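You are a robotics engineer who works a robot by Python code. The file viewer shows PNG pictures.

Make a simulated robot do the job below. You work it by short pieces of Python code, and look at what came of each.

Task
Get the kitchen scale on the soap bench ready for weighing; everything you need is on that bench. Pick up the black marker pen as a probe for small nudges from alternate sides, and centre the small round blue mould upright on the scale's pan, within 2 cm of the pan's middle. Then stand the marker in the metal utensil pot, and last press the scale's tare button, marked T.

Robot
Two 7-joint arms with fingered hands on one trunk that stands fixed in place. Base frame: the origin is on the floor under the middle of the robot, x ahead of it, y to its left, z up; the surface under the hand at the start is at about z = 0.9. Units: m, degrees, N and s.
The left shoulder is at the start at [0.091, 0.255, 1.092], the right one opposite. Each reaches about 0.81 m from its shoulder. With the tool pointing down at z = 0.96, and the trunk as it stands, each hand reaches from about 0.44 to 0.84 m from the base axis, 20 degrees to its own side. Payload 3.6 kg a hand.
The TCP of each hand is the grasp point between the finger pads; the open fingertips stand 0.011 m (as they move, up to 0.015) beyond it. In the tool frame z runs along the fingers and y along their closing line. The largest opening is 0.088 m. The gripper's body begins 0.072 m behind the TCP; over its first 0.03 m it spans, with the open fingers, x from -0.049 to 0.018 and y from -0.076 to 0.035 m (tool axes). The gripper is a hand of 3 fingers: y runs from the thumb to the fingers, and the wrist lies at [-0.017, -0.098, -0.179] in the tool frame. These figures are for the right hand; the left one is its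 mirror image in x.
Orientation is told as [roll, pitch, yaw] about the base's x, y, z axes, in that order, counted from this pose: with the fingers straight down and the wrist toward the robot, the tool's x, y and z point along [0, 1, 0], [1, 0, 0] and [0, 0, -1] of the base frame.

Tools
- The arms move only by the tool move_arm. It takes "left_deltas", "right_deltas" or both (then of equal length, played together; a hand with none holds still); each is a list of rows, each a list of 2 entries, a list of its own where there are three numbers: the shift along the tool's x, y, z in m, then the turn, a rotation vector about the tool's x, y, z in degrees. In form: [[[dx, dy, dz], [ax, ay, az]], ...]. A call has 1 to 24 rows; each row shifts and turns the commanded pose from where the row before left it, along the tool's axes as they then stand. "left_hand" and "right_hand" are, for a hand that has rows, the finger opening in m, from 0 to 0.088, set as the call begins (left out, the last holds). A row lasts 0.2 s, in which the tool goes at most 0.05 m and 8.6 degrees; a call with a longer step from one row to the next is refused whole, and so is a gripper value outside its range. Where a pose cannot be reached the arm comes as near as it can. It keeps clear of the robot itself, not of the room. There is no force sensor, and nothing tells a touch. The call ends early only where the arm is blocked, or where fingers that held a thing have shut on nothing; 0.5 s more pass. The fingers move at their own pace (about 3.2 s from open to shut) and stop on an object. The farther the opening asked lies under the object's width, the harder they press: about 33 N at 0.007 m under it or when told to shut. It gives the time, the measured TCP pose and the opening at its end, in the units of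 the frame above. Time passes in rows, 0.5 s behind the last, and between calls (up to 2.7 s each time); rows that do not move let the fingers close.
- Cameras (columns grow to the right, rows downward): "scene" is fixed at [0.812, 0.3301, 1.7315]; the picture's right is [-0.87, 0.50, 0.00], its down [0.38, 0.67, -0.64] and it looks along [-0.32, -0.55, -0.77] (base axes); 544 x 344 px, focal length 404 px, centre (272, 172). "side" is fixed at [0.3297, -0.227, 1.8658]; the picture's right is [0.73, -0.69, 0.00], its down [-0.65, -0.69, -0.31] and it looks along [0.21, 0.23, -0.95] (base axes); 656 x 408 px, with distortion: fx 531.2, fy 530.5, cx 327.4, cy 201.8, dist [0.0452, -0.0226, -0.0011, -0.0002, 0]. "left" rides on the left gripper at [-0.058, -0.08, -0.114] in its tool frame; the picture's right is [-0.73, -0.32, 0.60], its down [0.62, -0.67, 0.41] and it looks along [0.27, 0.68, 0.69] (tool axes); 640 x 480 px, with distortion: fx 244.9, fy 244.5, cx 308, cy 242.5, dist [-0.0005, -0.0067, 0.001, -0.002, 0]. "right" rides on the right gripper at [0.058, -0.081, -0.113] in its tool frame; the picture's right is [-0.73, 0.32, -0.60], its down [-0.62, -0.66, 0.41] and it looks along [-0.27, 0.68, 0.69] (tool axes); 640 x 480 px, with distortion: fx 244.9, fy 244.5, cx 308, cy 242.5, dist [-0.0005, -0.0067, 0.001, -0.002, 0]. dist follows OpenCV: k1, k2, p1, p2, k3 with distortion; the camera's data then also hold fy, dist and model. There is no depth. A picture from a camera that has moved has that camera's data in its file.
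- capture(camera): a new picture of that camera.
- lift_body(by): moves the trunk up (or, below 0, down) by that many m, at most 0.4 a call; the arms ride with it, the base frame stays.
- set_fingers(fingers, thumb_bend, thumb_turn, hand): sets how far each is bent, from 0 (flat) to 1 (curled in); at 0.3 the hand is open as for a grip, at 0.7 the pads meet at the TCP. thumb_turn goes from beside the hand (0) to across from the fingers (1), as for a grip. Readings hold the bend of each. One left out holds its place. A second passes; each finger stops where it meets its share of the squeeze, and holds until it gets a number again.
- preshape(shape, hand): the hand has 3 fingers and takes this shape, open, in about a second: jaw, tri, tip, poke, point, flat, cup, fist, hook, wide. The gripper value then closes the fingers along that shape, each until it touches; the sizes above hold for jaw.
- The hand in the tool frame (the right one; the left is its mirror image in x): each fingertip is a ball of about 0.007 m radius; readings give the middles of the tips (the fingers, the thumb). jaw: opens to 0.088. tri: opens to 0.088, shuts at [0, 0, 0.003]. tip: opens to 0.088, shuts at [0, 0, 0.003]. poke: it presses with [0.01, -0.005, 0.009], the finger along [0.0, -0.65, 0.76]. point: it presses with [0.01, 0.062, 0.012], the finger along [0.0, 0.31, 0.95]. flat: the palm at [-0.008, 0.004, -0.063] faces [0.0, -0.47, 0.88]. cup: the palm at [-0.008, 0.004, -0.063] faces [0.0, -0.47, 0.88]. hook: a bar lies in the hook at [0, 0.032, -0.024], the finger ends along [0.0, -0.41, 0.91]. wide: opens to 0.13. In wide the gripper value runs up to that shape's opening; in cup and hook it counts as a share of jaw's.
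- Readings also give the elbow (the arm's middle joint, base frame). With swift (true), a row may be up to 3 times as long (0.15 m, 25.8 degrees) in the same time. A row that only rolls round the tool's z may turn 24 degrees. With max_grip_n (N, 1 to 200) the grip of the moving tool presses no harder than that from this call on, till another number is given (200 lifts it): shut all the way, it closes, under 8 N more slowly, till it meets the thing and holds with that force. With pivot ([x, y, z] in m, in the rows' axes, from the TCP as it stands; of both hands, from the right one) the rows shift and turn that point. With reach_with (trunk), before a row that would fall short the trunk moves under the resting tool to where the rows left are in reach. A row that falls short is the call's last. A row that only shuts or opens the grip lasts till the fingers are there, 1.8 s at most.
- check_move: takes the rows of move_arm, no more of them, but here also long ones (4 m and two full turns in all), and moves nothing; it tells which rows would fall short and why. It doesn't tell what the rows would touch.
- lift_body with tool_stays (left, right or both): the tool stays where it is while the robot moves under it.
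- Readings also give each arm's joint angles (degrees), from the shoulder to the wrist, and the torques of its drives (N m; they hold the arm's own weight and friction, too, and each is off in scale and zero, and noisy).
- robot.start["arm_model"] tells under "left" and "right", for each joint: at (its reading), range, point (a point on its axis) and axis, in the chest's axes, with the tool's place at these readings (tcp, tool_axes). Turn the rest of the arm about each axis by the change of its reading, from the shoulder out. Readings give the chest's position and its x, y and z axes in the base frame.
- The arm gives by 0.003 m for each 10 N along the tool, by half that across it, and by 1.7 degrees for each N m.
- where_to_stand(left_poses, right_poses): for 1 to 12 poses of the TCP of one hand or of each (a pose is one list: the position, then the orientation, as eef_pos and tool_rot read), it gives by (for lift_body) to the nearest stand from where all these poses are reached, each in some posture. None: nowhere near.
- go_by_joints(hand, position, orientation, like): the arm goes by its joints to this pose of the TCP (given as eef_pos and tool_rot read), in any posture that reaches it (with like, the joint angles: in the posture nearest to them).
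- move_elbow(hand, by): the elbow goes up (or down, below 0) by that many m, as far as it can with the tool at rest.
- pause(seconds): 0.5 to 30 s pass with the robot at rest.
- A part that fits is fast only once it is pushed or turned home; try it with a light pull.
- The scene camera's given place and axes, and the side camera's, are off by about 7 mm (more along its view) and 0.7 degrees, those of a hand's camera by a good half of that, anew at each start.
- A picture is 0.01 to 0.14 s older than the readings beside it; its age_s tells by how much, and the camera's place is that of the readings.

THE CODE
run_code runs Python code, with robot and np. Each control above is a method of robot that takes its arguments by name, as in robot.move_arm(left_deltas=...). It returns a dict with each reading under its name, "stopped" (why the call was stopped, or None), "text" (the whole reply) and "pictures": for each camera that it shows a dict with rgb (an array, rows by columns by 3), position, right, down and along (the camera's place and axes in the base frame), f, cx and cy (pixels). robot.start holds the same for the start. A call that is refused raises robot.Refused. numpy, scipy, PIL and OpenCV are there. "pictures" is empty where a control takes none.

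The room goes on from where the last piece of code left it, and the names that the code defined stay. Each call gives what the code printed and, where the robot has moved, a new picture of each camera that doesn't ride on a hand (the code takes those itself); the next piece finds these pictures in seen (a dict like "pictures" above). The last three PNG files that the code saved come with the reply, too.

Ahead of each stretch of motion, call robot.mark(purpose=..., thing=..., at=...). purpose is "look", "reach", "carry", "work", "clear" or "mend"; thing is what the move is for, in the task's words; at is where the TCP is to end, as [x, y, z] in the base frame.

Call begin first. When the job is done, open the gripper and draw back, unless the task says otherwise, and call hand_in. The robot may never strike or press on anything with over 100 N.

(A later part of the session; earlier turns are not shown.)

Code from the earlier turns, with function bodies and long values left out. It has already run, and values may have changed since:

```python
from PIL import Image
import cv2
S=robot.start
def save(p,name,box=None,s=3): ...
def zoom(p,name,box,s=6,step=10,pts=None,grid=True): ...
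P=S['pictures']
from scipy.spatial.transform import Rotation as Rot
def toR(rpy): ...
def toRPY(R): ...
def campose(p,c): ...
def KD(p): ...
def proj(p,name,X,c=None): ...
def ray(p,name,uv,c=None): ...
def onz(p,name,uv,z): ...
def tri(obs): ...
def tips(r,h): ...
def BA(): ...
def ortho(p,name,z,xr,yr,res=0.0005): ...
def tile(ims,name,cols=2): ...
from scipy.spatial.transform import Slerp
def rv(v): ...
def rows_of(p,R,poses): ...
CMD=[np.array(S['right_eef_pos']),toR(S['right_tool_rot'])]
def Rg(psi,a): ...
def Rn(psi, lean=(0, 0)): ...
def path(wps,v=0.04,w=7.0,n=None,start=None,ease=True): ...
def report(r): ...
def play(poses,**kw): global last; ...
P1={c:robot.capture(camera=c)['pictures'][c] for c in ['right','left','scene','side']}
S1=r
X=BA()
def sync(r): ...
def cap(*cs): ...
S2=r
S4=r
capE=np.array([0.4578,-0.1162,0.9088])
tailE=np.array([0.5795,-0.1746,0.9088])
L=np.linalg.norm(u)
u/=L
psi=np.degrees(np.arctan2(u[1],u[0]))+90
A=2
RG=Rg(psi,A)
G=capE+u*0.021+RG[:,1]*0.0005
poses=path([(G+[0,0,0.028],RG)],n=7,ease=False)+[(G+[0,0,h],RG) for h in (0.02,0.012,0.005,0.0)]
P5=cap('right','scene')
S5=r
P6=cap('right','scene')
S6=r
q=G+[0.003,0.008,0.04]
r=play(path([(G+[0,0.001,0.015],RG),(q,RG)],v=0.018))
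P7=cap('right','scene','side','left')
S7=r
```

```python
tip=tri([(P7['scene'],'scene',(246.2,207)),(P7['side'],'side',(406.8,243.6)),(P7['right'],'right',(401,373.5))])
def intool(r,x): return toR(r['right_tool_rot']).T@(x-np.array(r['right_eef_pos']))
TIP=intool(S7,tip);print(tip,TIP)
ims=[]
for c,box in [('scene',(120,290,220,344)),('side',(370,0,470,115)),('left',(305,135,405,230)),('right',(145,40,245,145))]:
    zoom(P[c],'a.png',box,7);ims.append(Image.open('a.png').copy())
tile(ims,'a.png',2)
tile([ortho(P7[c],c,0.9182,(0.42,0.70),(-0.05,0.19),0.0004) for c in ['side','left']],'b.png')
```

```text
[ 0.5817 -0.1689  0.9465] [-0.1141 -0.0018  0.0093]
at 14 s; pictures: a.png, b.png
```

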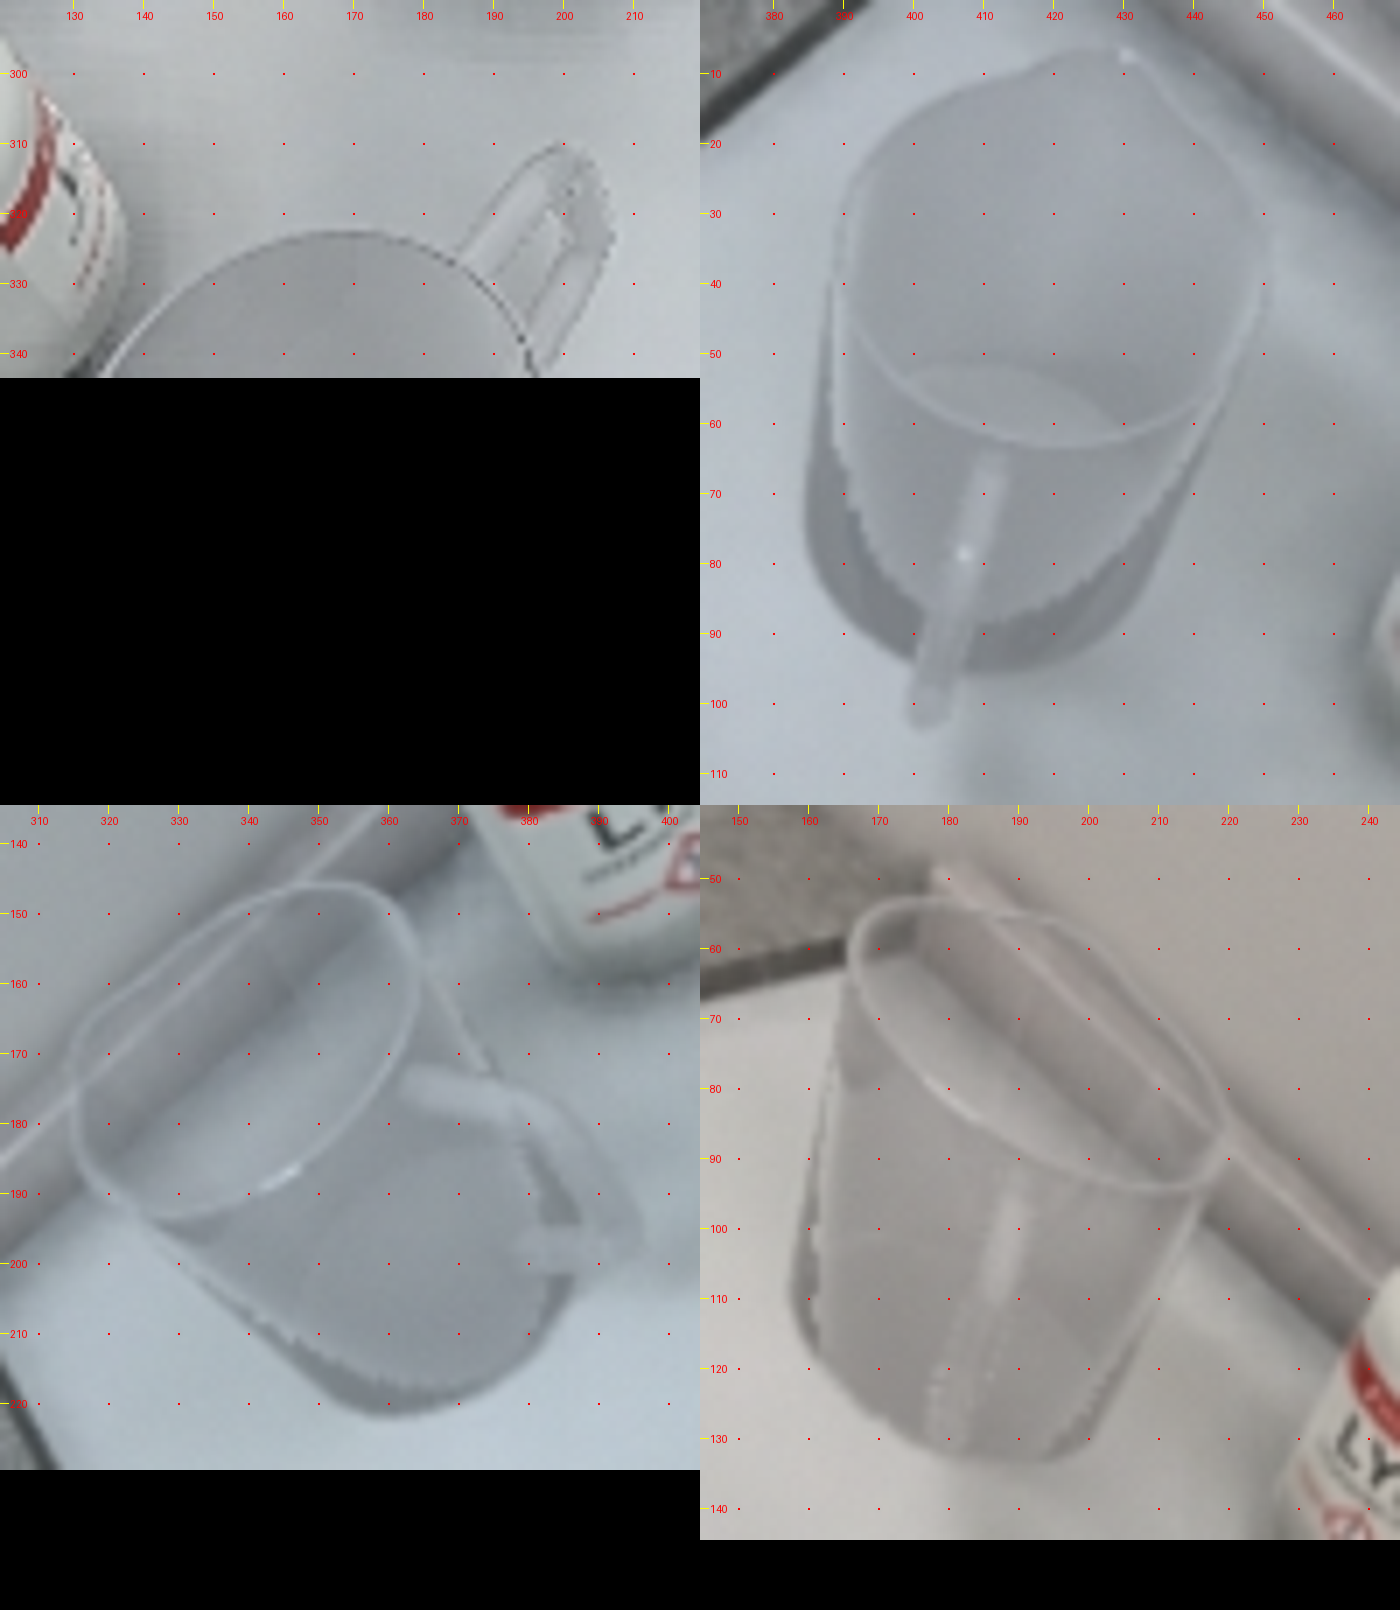

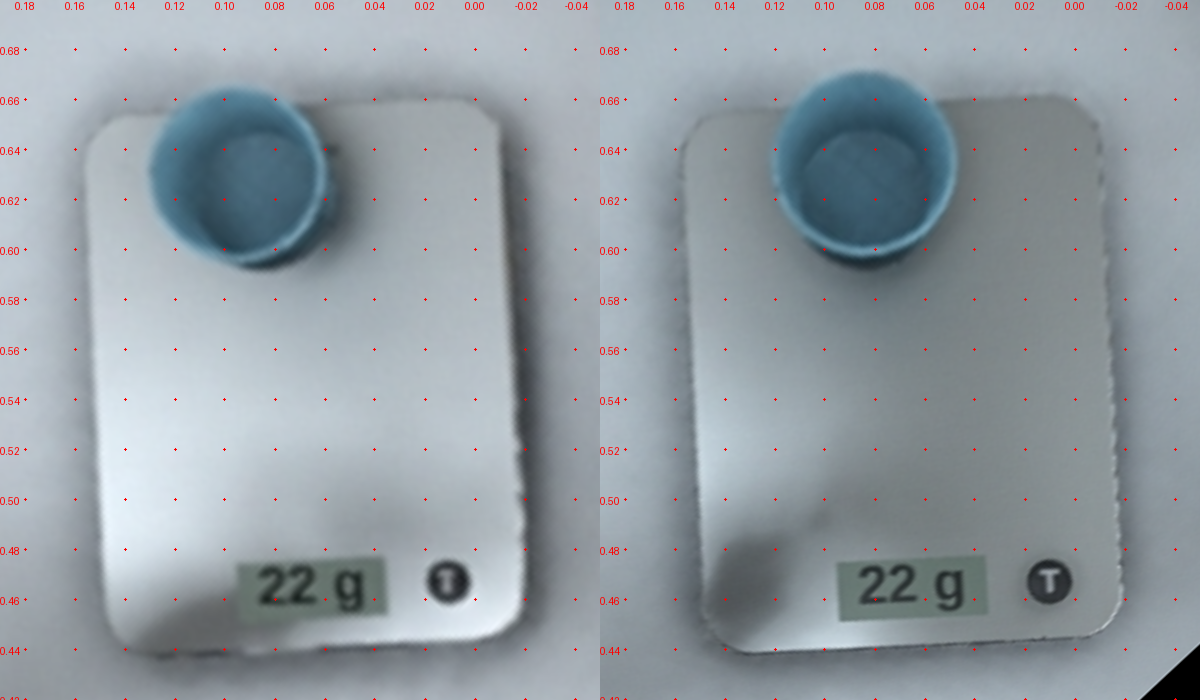

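```python
jug=tri([(P['side'],'side',(420,36.5)),(P['left'],'left',(339.5,169.5)),(P['right'],'right',(192.5,74))])
h1=tri([(P['side'],'side',(407,80)),(P['left'],'left',(382,178)),(P['right'],'right',(186,109)),(P['scene'],'scene',(200,314))])
h2=tri([(P['side'],'side',(402,101)),(P['left'],'left',(394,198)),(P['right'],'right',(179.5,131)),(P['scene'],'scene',(204,324))])
print(jug,h1,h2)
PAN=np.array([0.5497,0.0688]);ZP=0.9182
POT=np.array([0.7338,-0.120]);ZR=1.024
HS=[([.01,.013,.003],.009),([-.01,.013,.003],.009),([0,-.016,.002],.011),([0,-.032,-.012],.012),([0,-.035,-.035],.014),([0,-.025,-.06],.018),
 ([.01,.03,-.008],.01),([-.01,.03,-.008],.01),([.01,.045,-.02],.011),([-.01,.045,-.02],.011),([.01,.03,-.055],.012),([-.01,.03,-.055],.012),
 ([-.033,.02,-.062],.015),([-.033,0,-.075],.015),([-.031,-.02,-.085],.017),([0,0,-.08],.02),([-.017,-.042,-.105],.036),([-.017,-.065,-.135],.036),([-.017,-.098,-.179],.042),([.06,-.085,-.12],.022)]
def dcyl(x,c,r,top):
    a=np.hypot(*(x[:2]-c[:2]))-r;b=x[2]-top
    return np.hypot(max(a,0),max(b,0))+min(max(a,b),0)
def dseg(x,a,b):
    t=np.clip((x-a)@(b-a)/((b-a)@(b-a)),0,1);return np.linalg.norm(x-a-t*(b-a))
def dbox(x):
    e=np.array([.9994,.035]);d=x[:2]-[.579,-.2745];q=np.array([abs(d@e)-.148,abs(d@[-e[1],e[0]])-.053,x[2]-1.002])
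    return np.linalg.norm(np.maximum(q,0))+min(q.max(),0)
LH=np.array(S['left_eef_pos'])
OBST=dict(pot=lambda x:dcyl(x,POT,.045,ZR),jug=lambda x:min(dcyl(x,jug,.055,jug[2]),dseg(x,h1,h2)-.008),box=dbox,
  left=lambda x:dseg(x,LH+[.05,0,0],LH-[.05,0,0])-.02,lye=lambda x:dcyl(x,X['lye'],.04,1.07),spray=lambda x:dcyl(x,np.array([.91,-.19]),.06,1.17),pan=lambda x:x[2]-ZP)
def clear(poses,marker=True):
    out={}
    hs=HS+([(TIP*t,.009) for t in (.3,.6,.93)] if marker else [])
    for n,f in OBST.items():
        out[n]=min((round(float(f(q+Q@np.array(c))-r_),3),i,j) for i,(q,Q) in enumerate(poses) for j,(c,r_) in enumerate(hs))
    return out
M0=np.array([0.6203,0.0845]);TGT=PAN+[0.005,0]
def tp(xy,z,R): return (np.array([xy[0],xy[1],z])-R@TIP,R)
def dirv(a): return np.array([np.cos(np.radians(a)),np.sin(np.radians(a))])
A=3
for ps in [-10,-20,-30]:
  for lean in [(15,4),(20,5)]:
    R=Rn(ps,lean)
    s=[tp(M0+.05*dirv(a),.93,R) for a in (60,30,0,-30,-45)]+[tp(TGT+.05*dirv(a),.93,R) for a in (60,0,-45)]
    print(ps,lean,clear(s),[(q+Q@[-.017,-.098,-.179]).round(3).tolist() for q,Q in (s[0],s[-1])])
```

```text
[0.8572 0.0785 1.0289] [0.7813 0.0342 1.0087] [0.7794 0.0322 0.9445]
-10 (15, 4) {'pot': (0.053, 4, 15), 'jug': (0.033, 2, 9), 'box': (0.086, 7, 18), 'left': (0.099, 0, 19), 'lye': (0.163, 3, 8), 'spray': (0.201, 4, 10), 'pan': (0.011, 0, 22)} [[0.552, -0.027, 1.077], [0.497, -0.121, 1.077]]
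-10 (20, 5) {'pot': (0.049, 4, 16), 'jug': (0.024, 3, 9), 'box': (0.094, 7, 18), 'left': (0.095, 0, 19), 'lye': (0.156, 3, 8), 'spray': (0.195, 4, 10), 'pan': (0.01, 0, 22)} [[0.565, -0.024, 1.087], [0.51, -0.118, 1.087]]
-20 (15, 4) {'pot': (0.06, 4, 12), 'jug': (0.036, 2, 9), 'box': (0.11, 7, 18), 'left': (0.083, 0, 19), 'lye': (0.165, 3, 8), 'spray': (0.207, 4, 10), 'pan': (0.011, 0, 22)} [[0.526, -0.002, 1.082], [0.471, -0.096, 1.082]]
-20 (20, 5) {'pot': (0.058, 4, 12), 'jug': (0.028, 2, 9), 'box': (0.118, 7, 18), 'left': (0.077, 0, 19), 'lye': (0.157, 3, 8), 'spray': (0.201, 4, 10), 'pan': (0.01, 0, 22)} [[0.54, 0.001, 1.094], [0.485, -0.094, 1.094]]
-30 (15, 4) {'pot': (0.066, 4, 11), 'jug': (0.041, 2, 9), 'box': (0.137, 7, 18), 'left': (0.068, 0, 19), 'lye': (0.169, 3, 8), 'spray': (0.21, 4, 8), 'pan': (0.011, 0, 22)} [[0.505, 0.027, 1.086], [0.45, -0.068, 1.086]]
-30 (20, 5) {'pot': (0.064, 4, 11), 'jug': (0.033, 2, 9), 'box': (0.146, 7, 18), 'left': (0.06, 0, 19), 'lye': (0.161, 3, 8), 'spray': (0.205, 4, 8), 'pan': (0.01, 0, 22)} [[0.519, 0.03, 1.099], [0.464, -0.065, 1.099]]
at 14 s; pictures: none, as the robot has not moved
```

```python
AM=S['arm_model']['right'];CP=np.array(S['chest position']);CR=np.array(S['chest axes']).T
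def fk(q):
    R=np.eye(3);t=np.zeros(3);pts=[];axs=[]
    for i in range(7):
        a=np.array(AM['axis'][i]);a/=np.linalg.norm(a);p=np.array(AM['point'][i])
        pts.append(CP+CR@(R@p+t));axs.append(CR@R@a)
        Ri=rv(a*(q[i]-AM['at'][i]));t=t+R@(p-Ri@p);R=R@Ri
    return CP+CR@(R@AM['tcp']+t),CR@R@np.array(AM['tool_axes']).T,np.array(pts),np.array(axs)
def simik(q,poses):
    q=np.array(q,float);out=[]
    for p,Q in poses:
        for it in range(30):
            x,R,pts,axs=fk(q)
            e=np.r_[p-x,Rot.from_matrix(Q@R.T).as_rotvec()]
            J=np.r_[np.cross(axs,x-pts).T,axs.T]
            q=q+np.degrees(np.linalg.pinv(J)@e)*0.3
        out.append((q.copy(),fk(q)[2]))
    return out
def pose(r): return [np.array(r['right_eef_pos']),toR(r['right_tool_rot'])]
for a,b in [(S,S1),(S1,S2),(S4,S5),(S6,S7)]:
    o=simik(a['right_joint angles'],path([tuple(pose(b))],start=pose(a)))[-1]
    print(o[0].round(1),b['right_joint angles'],o[1][3],b['right_elbow'])
RN=Rn(-15,(18,4))
st=M0+.049*dirv(-36)
end=tp(st,.965,RN)
def arc(end,ctrl,n,start=None,rs=lambda s:s):
    p0,Ra=start or CMD
    sp=np.ones(n);sp[0]=.45;sp[1]=.85;sp[-1]=.35;sp[-2]=.75;s=np.minimum(np.cumsum(sp)/sp.sum(),1)
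    cp=[p0]+[np.array(c) for c in ctrl]+[end[0]];from math import comb;k=len(cp)-1
    sl=Slerp([0,1],Rot.from_matrix([Ra,end[1]]))
    return [(sum(comb(k,i)*t**i*(1-t)**(k-i)*c for i,c in enumerate(cp)),sl(min(rs(t),1)).as_matrix()) for t in s]
poses=arc(end,[(0.50,-0.07,1.07),(0.62,0.02,1.12)],17)
def inspect(poses,marker=True):
    rows=rows_of(*CMD,poses);print('rows',len(rows),max(np.linalg.norm(r[0]) for r in rows),max(np.linalg.norm(r[1]) for r in rows))
    print(clear(poses,marker))
    for (q,Q),(j,pts) in zip(poses,simik(last['right_joint angles'],poses)):
        print(q.round(3),(q+Q@TIP).round(3),j.round(0),pts[3].round(3),round(min(dbox(pts[3]+t*(pts[5]-pts[3])) for t in np.linspace(0,1,15)),3))
inspect(poses)
```

```text
[107.8  45.5 -84.9 130.2  64.5 -73.   30.9] [112.4, 45.5, -88.9, 131.1, 65.7, -71.1, 33.0] [ 0.3285 -0.4565  1.125 ] [0.3263, -0.4579, 1.1402]
[104.2  45.9 -94.4 131.9  52.7 -67.3  36.4] [103.7, 46.0, -93.3, 132.9, 52.6, -68.5, 36.5] [ 0.3289 -0.4582  1.1051] [0.3309, -0.4582, 1.1043]
[100.1  50.6 -89.7 119.4  84.5 -53.3   5.5] [99.2, 50.6, -88.1, 120.2, 83.7, -54.4, 6.4] [ 0.3117 -0.4769  1.0909] [0.3161, -0.478, 1.0943]
[103.3  48.5 -85.6 117.7  89.4 -58.3   5.7] [104.5, 48.8, -86.5, 118.7, 89.2, -57.9, 6.8] [ 0.3194 -0.4687  1.1055] [0.3165, -0.4714, 1.1083]
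rows 17 0.024041605979607226 7.635037773029539
{'pot': (0.063, 15, 12), 'jug': (0.051, 16, 9), 'box': (0.049, 0, 22), 'left': (0.136, 16, 19), 'lye': (0.16, 16, 8), 'spray': (0.201, 16, 10), 'pan': (0.025, 0, 22)}
[ 0.482 -0.113  0.962] [ 0.582 -0.167  0.952] [104.  48. -86. 117.  91. -57.   8.] [ 0.32  -0.468  1.11 ] 0.129
[ 0.487 -0.104  0.98 ] [ 0.582 -0.165  0.961] [105.  48. -84. 115.  93. -56.  13.] [ 0.321 -0.466  1.113] 0.137
[ 0.495 -0.093  1.   ] [ 0.583 -0.16   0.971] [105.  47. -83. 113.  95. -55.  18.] [ 0.324 -0.462  1.116] 0.143
[ 0.505 -0.082  1.018] [ 0.585 -0.153  0.978] [106.  46. -81. 111.  96. -54.  24.] [ 0.328 -0.458  1.118] 0.147
[ 0.517 -0.07   1.034] [ 0.588 -0.144  0.984] [106.  44. -81. 108.  96. -52.  30.] [ 0.333 -0.452  1.12 ] 0.149
[ 0.53  -0.057  1.048] [ 0.592 -0.132  0.988] [106.  43. -80. 106.  96. -50.  37.] [ 0.339 -0.444  1.121] 0.149
[ 0.545 -0.044  1.061] [ 0.596 -0.119  0.991] [106.  41. -80. 103.  95. -47.  44.] [ 0.345 -0.436  1.122] 0.148
[ 0.561 -0.031  1.071] [ 0.601 -0.104  0.993] [106.  39. -80. 100.  93. -45.  51.] [ 0.351 -0.428  1.122] 0.146
[ 0.577 -0.018  1.079] [ 0.607 -0.087  0.993] [106.  37. -80.  98.  90. -42.  60.] [ 0.357 -0.418  1.121] 0.142
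[ 0.594 -0.005  1.085] [ 0.613 -0.069  0.992] [105.  34. -81.  96.  87. -39.  69.] [ 0.364 -0.407  1.12 ] 0.138
[0.611 0.007 1.089] [ 0.62 -0.05  0.99] [105.  32. -81.  93.  82. -37.  79.] [ 0.37  -0.395  1.118] 0.132
[0.629 0.019 1.091] [ 0.627 -0.029  0.987] [104.  29. -81.  91.  76. -35.  90.] [ 0.376 -0.383  1.114] 0.125
[0.646 0.03  1.09 ] [ 0.635 -0.009  0.983] [103.  27. -81.  88.  70. -35. 101.] [ 0.383 -0.369  1.107] 0.115
[0.663 0.041 1.087] [0.643 0.012 0.978] [100.  24. -80.  85.  63. -35. 112.] [ 0.388 -0.354  1.096] 0.104
[0.679 0.051 1.082] [0.651 0.033 0.972] [ 98.  21. -78.  82.  55. -35. 122.] [ 0.393 -0.338  1.083] 0.089
[0.691 0.057 1.077] [0.657 0.049 0.968] [ 95.  18. -76.  80.  50. -36. 129.] [ 0.396 -0.325  1.072] 0.078
[0.696 0.06  1.074] [0.66  0.056 0.965] [ 94.  17. -75.  79.  47. -37. 132.] [ 0.397 -0.319  1.067] 0.072
at 14 s; pictures: none, as the robot has not moved
```

```python
print(robot.check_move(right_deltas=rows_of(*CMD,poses))['text'])
robot.mark(purpose='carry',thing='black marker pen',at=end[0].tolist())
r=play(poses)
P8=cap('right','scene','side','left');S8=r
def tipw(r): return np.array(r['right_eef_pos'])+toR(r['right_tool_rot'])@TIP
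print(tipw(r))
def near(PP,x,cams=('scene','side','left','right'),name='a.png',hw=45,s=7,extra=[]):
    ims=[]
    for c in cams:
        uv=proj(PP[c],c,np.array([x]+list(extra)));u0,v0=uv[0].astype(int);print(c,uv[0].round(1))
        zoom(PP[c],name,(u0-hw,v0-hw,u0+hw,v0+hw),s,pts=uv);ims.append(Image.open(name).copy())
    tile(ims,name,2)
near(P8,tipw(r))
save(P8['left'],'b.png',None,1.5);save(P8['right'],'c.png',None,1.5)
```

```text
every row is in reach
right fingertips at the last pose, as now bent (base frame): [[0.711, 0.06, 1.078], [0.705, 0.058, 1.059], [0.68, 0.066, 1.077]]
stopped None t 17.4
right_eef_pos [0.6951, 0.0614, 1.0715]
right_tool_rot [78.1, 16.3, -16.5]
right_width 0.0137
right_fingertips [[0.0101, 0.013, 0.0027], [-0.0096, 0.0126, 0.0028], [0.0001, -0.0169, 0.0014]]
right_joint angles [94.2, 17.4, -74.5, 80.9, 45.7, -38.2, 133.4]
right_joint torques [15.77, -0.25, 6.43, 1.62, -0.32, 0.65, 0.01]
right_elbow [0.3957, -0.321, 1.0646]
left_eef_pos [0.5341, 0.1443, 1.2339]
cmd [0.6961 0.0599 1.0736] [ 78.2395  16.2891 -16.2562]
[0.6588 0.0571 0.963 ]
scene [264.7 301.2]
side [348.8 128.8]
left [420.7 242.7]
right [396.5 374.3]
at 17 s; pictures: scene, side, a.png, b.png, c.png
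```

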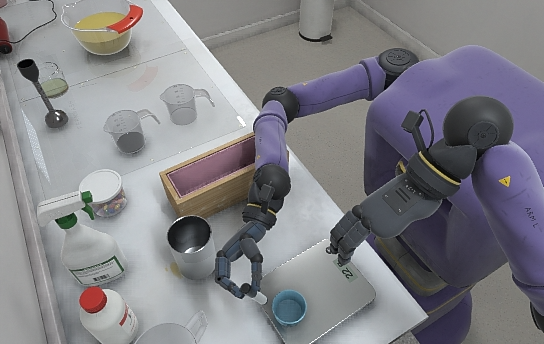

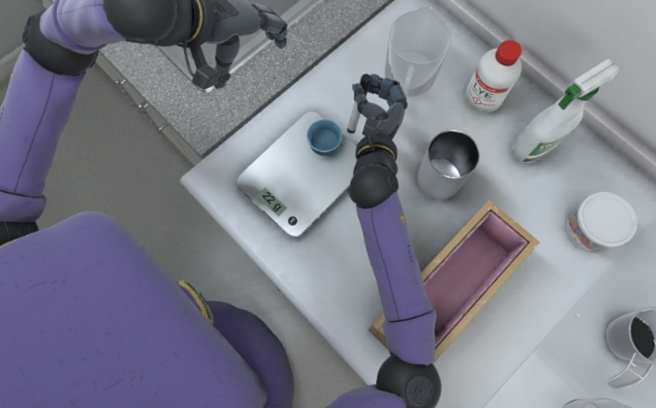

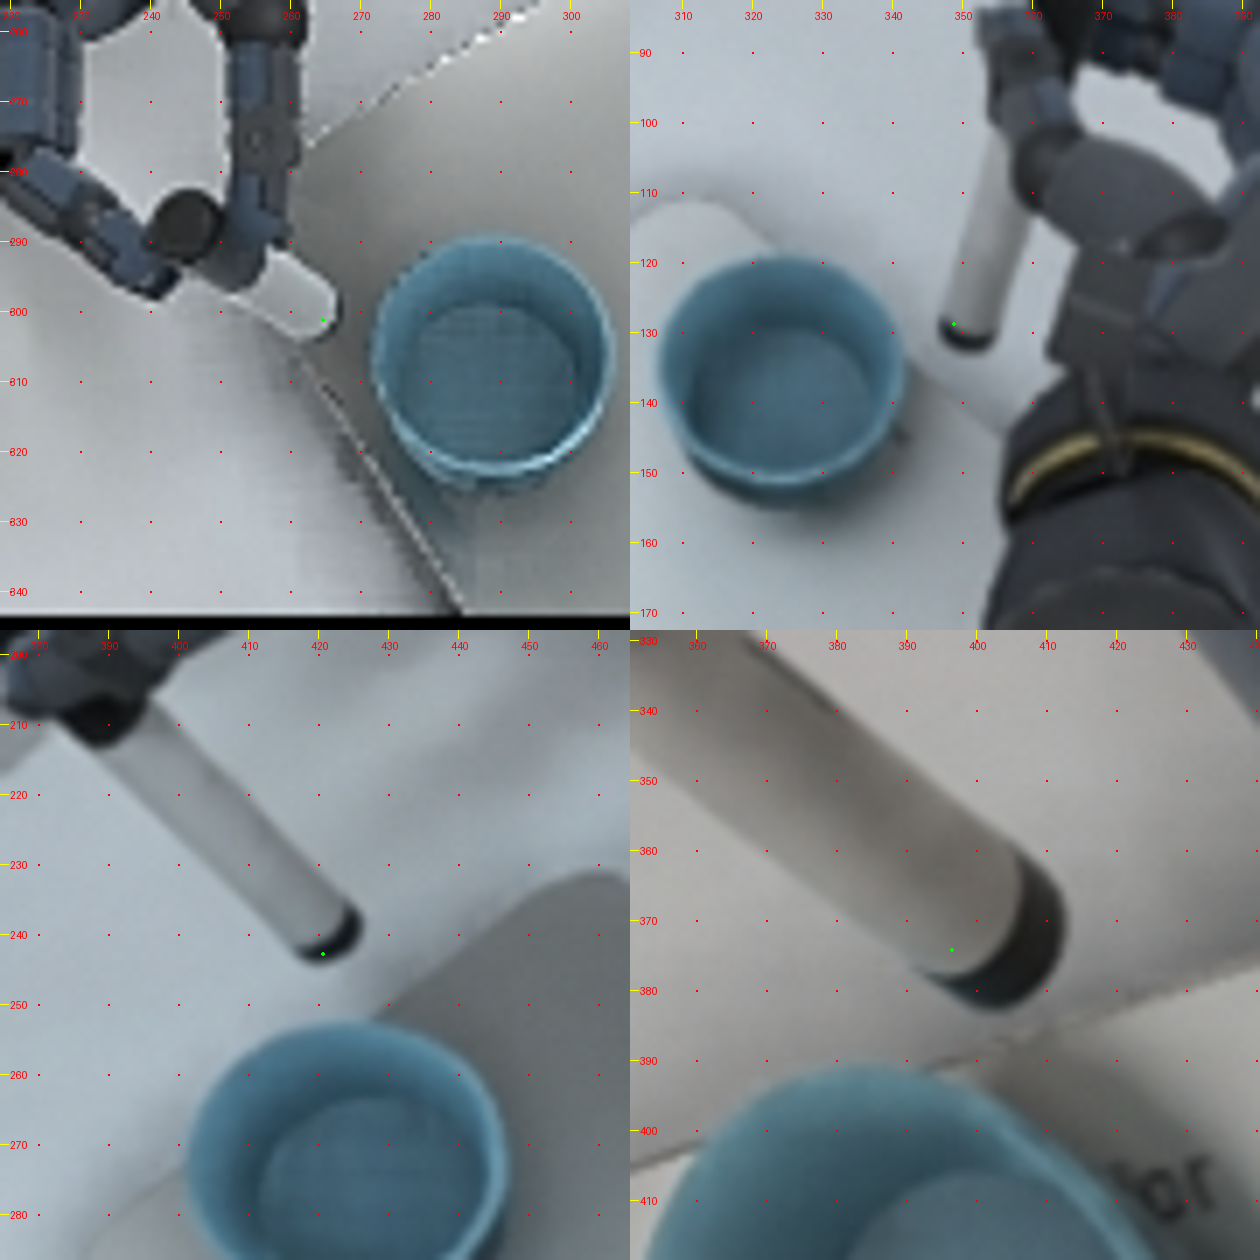

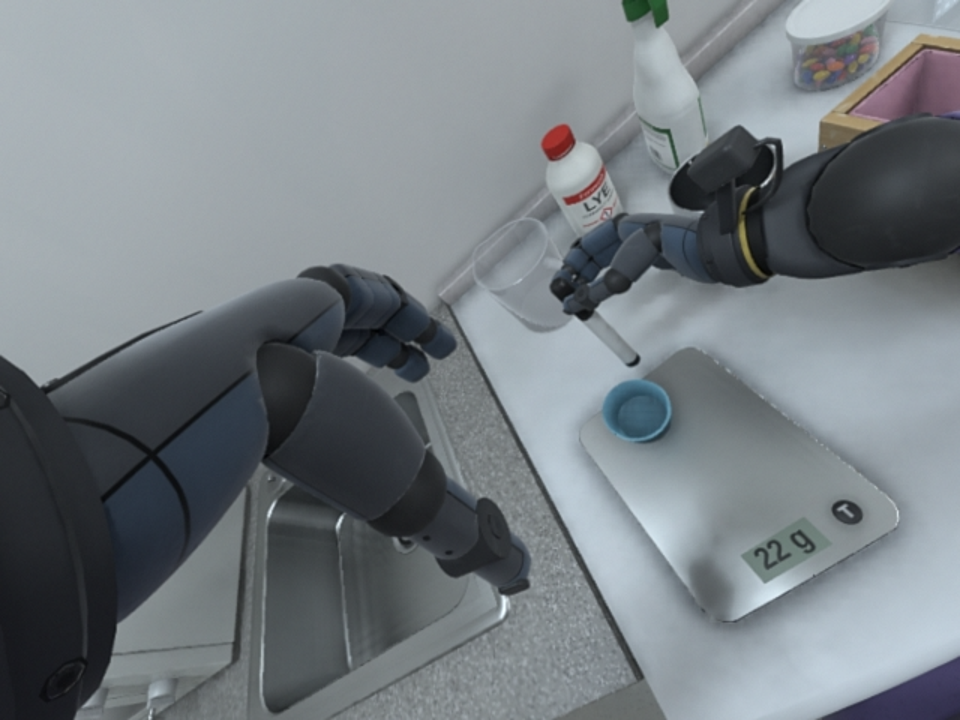

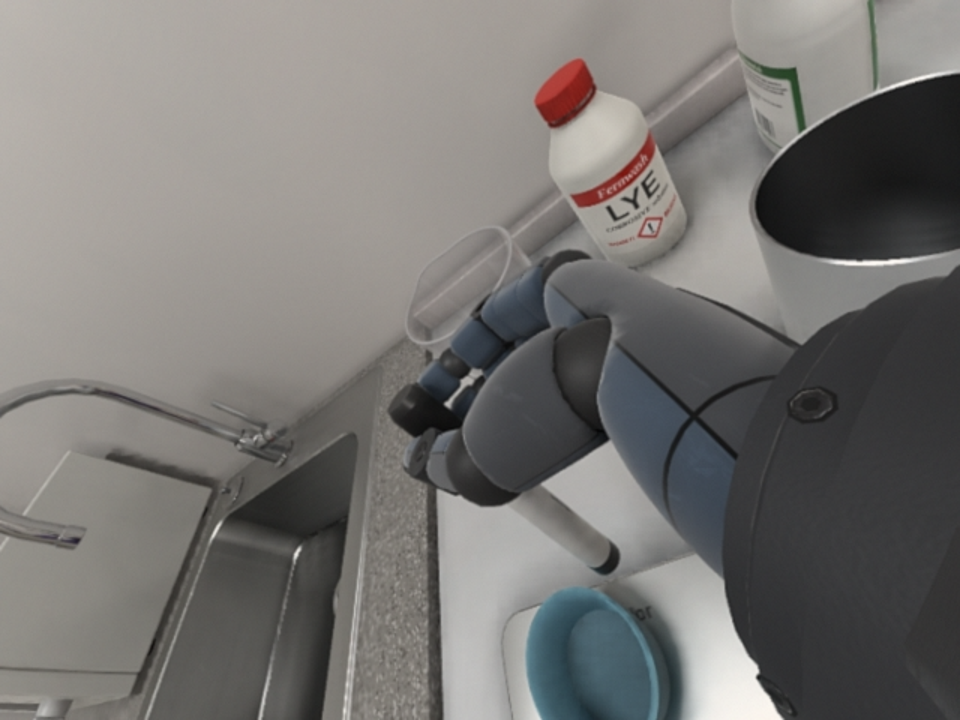

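```python
tip=tri([(P8['scene'],'scene',(263,300.2)),(P8['side'],'side',(351,129.3)),(P8['left'],'left',(421.5,240)),(P8['right'],'right',(403.5,373))])
TIP=intool(S8,tip);print(tip,TIP)
from scipy.optimize import minimize
def mould(PP,guess,cams=('scene','side','left')):
    res=[]
    th=np.linspace(0,2*np.pi,48,endpoint=False);cs=np.c_[np.cos(th),np.sin(th)]
    for c in cams:
        im=PP[c]['rgb'].astype(float);mask=((im[...,2]-im[...,0])/(im[...,2]+im[...,0]+10)>0.13)&(im[...,1]-im[...,0]>0.55*(im[...,2]-im[...,0]))
        u0,v0=proj(PP[c],c,np.r_[guess,.935])[0].astype(int);h=45;s=4
        m=np.array(Image.fromarray(mask.astype(np.uint8)).crop((u0-h,v0-h,u0+h,v0+h)).resize((2*h*s,2*h*s),Image.NEAREST))>0
        def cost(xy):
            pts=np.r_[np.c_[xy+cs*.0342,np.full(48,.950)],np.c_[xy+cs*.027,np.full(48,.920)]]
            uv=(proj(PP[c],c,pts)-[u0-h,v0-h]+.5)*s-.5
            o=np.zeros(m.shape,np.uint8);cv2.fillConvexPoly(o,cv2.convexHull((uv*16).astype(np.int32)),1,shift=4)
            return 1-((o>0)&m).sum()/((o>0)|m).sum()
        g=np.array(guess);sol=minimize(cost,g,method='Nelder-Mead',options=dict(initial_simplex=[g,g+[.006,0],g+[0,.006]],xatol=1e-4,fatol=1e-4))
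        print(c,sol.x,round(1-sol.fun,2));res.append((sol.x,1-sol.fun))
    good=[x for x,i in res if i>0.8] or [max(res,key=lambda t:t[1])[0]]
    return np.mean(good,0)
M=mould(P8,M0);print(M,np.linalg.norm(M-PAN))
```

```text
[0.6605 0.0531 0.9624] [-0.1146  0.001   0.0059]
scene [0.621  0.0853] 0.92
side [0.6198 0.083 ] 0.96
left [0.6212 0.0841] 0.95
[0.6207 0.0841] 0.0726028977593536
at 17 s; pictures: none, as the robot has not moved
```

```python
RC=0.0388;RS=0.049;ZN=0.930
HEAD=np.degrees(np.arctan2(*(M-TGT)[::-1]));print(HEAD)
def nudge(M,a,d,nxt=None):
    e=dirv(a);pts=[M+e*(RC+0.002),M+e*(RC-d*0.3),M+e*(RC-d*0.7),M+e*(RC-d)]
    M2=M-e*d
    pts.append(pts[-1]) # lets the lagging arm finish the push
    if nxt is not None:
        sg=np.sign(nxt-a)
        pts.append(M2+dirv(a+sg*4)*(RS-.001))
        for t,rr in [(.25,.051),(.5,.052),(.75,.052),(.94,.051),(1,RS)]: pts.append(M2+dirv(a+(nxt-a)*t)*rr)
    return [tp(p,ZN,RN) for p in pts],M2
aR,aL=HEAD-50,HEAD+50
sync(S8)
st=M+RS*dirv(aR)
ps,Mp=nudge(M,aR,0.0175,aL)
poses=[tp(st,z,RN) for z in (0.953,0.939,0.931)]+ps
print(clear(poses))
robot.mark(purpose='work',thing='small round blue mould',at=poses[-1][0].tolist())
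r=play(poses)
PP=cap('right','scene','side','left')
M=mould(PP,Mp);print('pred',Mp,'is',M,np.linalg.norm(M-PAN),tipw(r))
near(PP,tipw(r),hw=60,s=5)
```

```text
13.081766479030993
{'pot': (0.062, 2, 15), 'jug': (0.036, 2, 9), 'box': (0.12, 2, 18), 'left': (0.079, 12, 19), 'lye': (0.163, 0, 8), 'spray': (0.204, 0, 10), 'pan': (0.01, 3, 22)}
stopped stopped in row 5 (right hand): the arm was blocked; the commanded pose is now the measured one t 19.5
right_eef_pos [0.6963, 0.0601, 1.0543]
right_tool_rot [78.3, 15.0, -16.6]
right_width 0.0129
right_fingertips [[0.0101, 0.013, 0.0027], [-0.0096, 0.0126, 0.0028], [-0.0004, -0.0164, 0.0027]]
right_joint angles [94.1, 18.1, -78.5, 81.4, 41.2, -35.0, 138.3]
right_joint torques [15.49, -0.44, 6.6, 0.79, -0.22, 0.62, -0.03]
right_elbow [0.3961, -0.3238, 1.063]
left_eef_pos [0.534, 0.1449, 1.2338]
cmd [0.6633 0.1465 1.0391] [ 78.2395  16.2891 -16.2562]
scene [0.6214 0.0856] 0.93
side [0.6199 0.083 ] 0.97
left [0.6201 0.0846] 0.96
pred [0.6067 0.0946] is [0.6205 0.0844] 0.07245238800584203 [0.6642 0.0515 0.9445]
scene [261.1 303.8]
side [352.5 133.1]
left [424.4 242.4]
right [402.2 367.6]
at 20 s; pictures: scene, side, a.png
```

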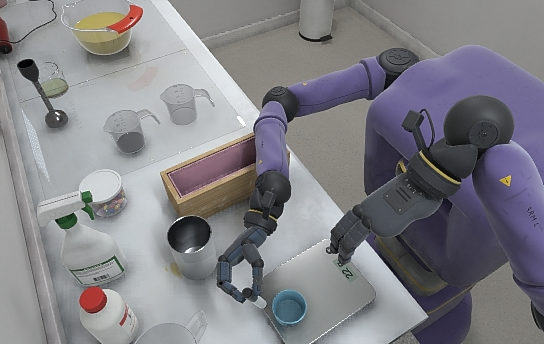

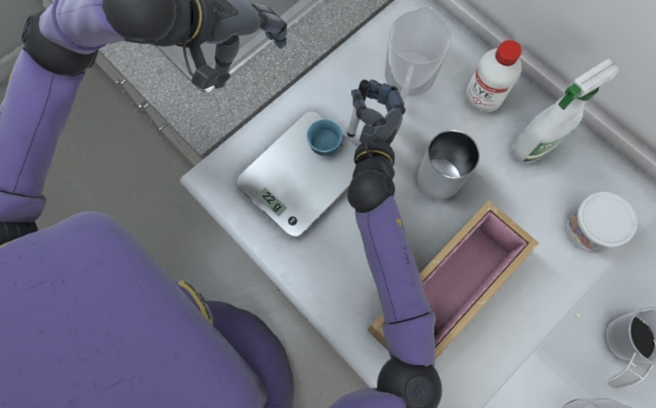

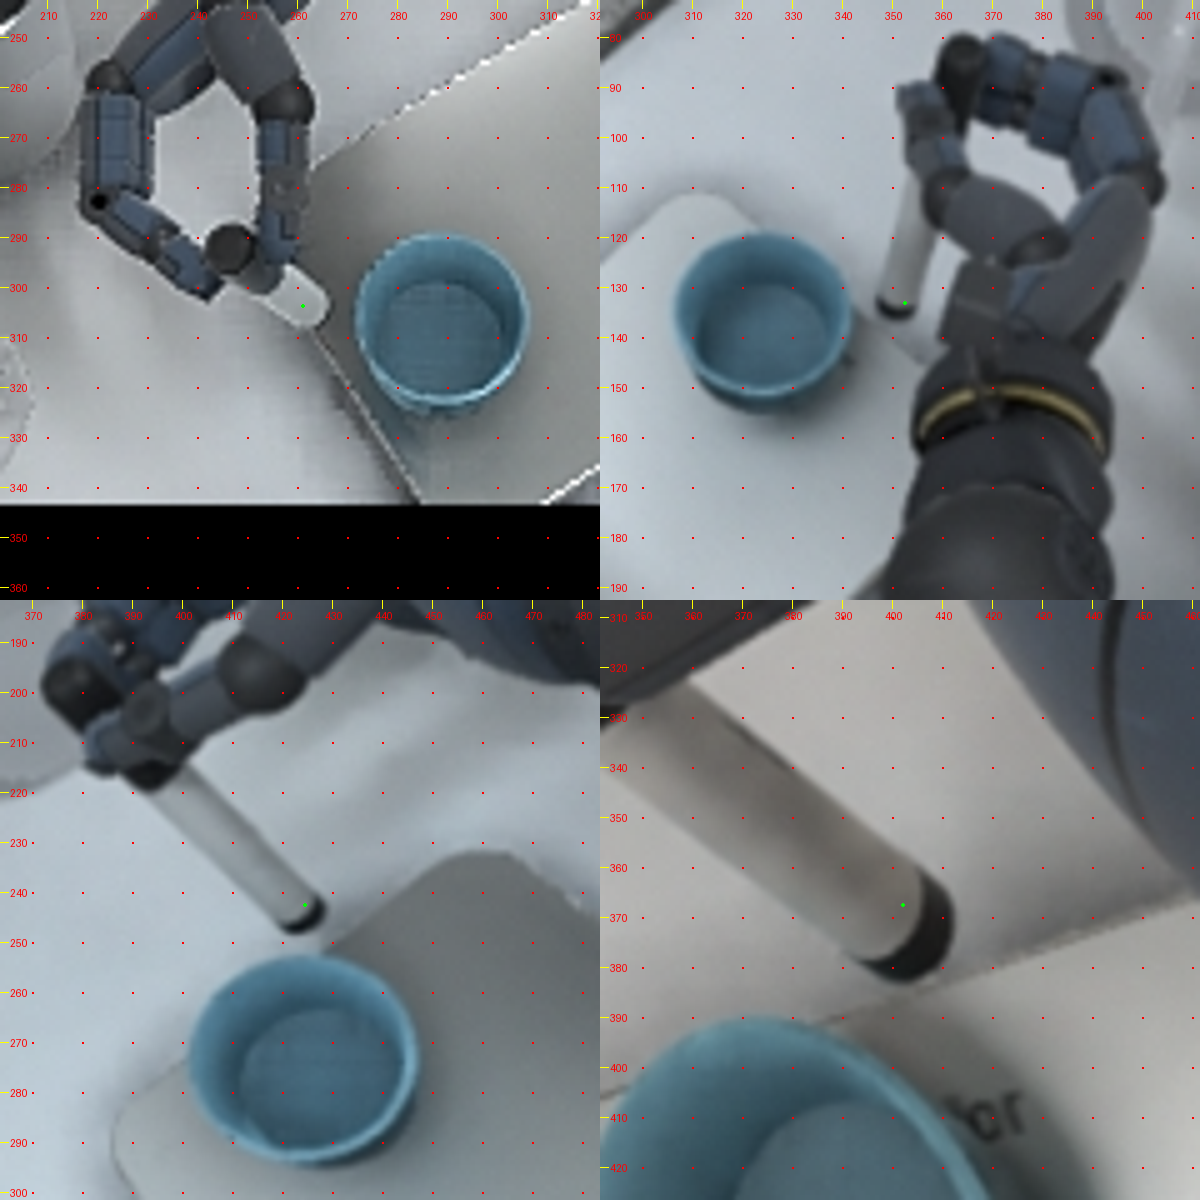

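```python
print(r['text']);S9=r;P9=PP
ims=[]
for c,box in [('scene',(150,70,320,230)),('side',(350,190,560,408))]:
    for Q in (P8,P9):
        zoom(Q[c],'a.png',box,4);ims.append(Image.open('a.png').copy())
tile(ims,'a.png',2)
d=[Image.fromarray(np.clip(np.abs(P9[c]['rgb'].astype(int)-P1[c]['rgb'])*3,0,255).astype(np.uint8)).resize((1100,690)) for c in ('scene','side')]
tile(d,'b.png',1)
for j,pts in simik(S8['right_joint angles'],poses[:6]): print(j.round(0),pts[3],round(min(dbox(pts[3]+t*(pts[5]-pts[3])) for t in np.linspace(0,1,30)),3))
```

```text
clock: 19.5
left_eef_pos: [0.534, 0.1449, 1.2338]
left_tool_rot: [0.0, 0.1, 0.0]
left_width: 0.0875
left_shape: jaw
left_bend: [0.3, 0.3, 0.97]
left_fingertips: [[-0.01, 0.0514, 0.003], [0.0097, 0.0507, 0.0024], [-0.0003, -0.0511, 0.0005]]
left_joint angles: [122.1, 23.7, -55.9, 86.3, 72.1, -115.6, 54.2]
left_joint torques: [12.97, -0.61, 4.41, -0.73, -0.31, 0.35, 0.0]
left_elbow: [0.3606, 0.3557, 1.2149]
right_eef_pos: [0.6963, 0.0601, 1.0543]
right_tool_rot: [78.3, 15.0, -16.6]
right_width: 0.0129
right_shape: jaw
right_bend: [0.65, 0.62, 1.0]
right_fingertips: [[0.0101, 0.013, 0.0027], [-0.0096, 0.0126, 0.0028], [-0.0004, -0.0164, 0.0027]]
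right_joint angles: [94.1, 18.1, -78.5, 81.4, 41.2, -35.0, 138.3]
right_joint torques: [15.49, -0.44, 6.6, 0.79, -0.22, 0.62, -0.03]
right_elbow: [0.3961, -0.3238, 1.063]
right joints allow a turn about the tool's z of: [80.0, -110.0]
trunk travel left (down, up): [-0.238, 0.52]
chest position: [0.0765, 0.0008, 1.0944]
chest axes: [[0.9819, 0.0, -0.1894], [-0.0001, 1.0, -0.0003], [0.1894, 0.0003, 0.9819]]
stopped in row 5 (right hand): the arm was blocked; the commanded pose is now the measured one
[ 93.  17. -75.  80.  45. -37. 133.] [ 0.3963 -0.3175  1.0586] 0.064
[ 91.  17. -75.  80.  43. -36. 134.] [ 0.3951 -0.3178  1.05  ] 0.056
[ 90.  17. -75.  80.  42. -35. 134.] [ 0.3944 -0.3179  1.0452] 0.051
[ 90.  17. -75.  81.  40. -36. 136.] [ 0.3941 -0.3169  1.0423] 0.049
[ 89.  16. -75.  82.  39. -38. 137.] [ 0.394  -0.3159  1.0403] 0.047
[ 89.  16. -74.  84.  37. -39. 138.] [ 0.3939 -0.3148  1.0385] 0.046
at 20 s; pictures: a.png, b.png
```

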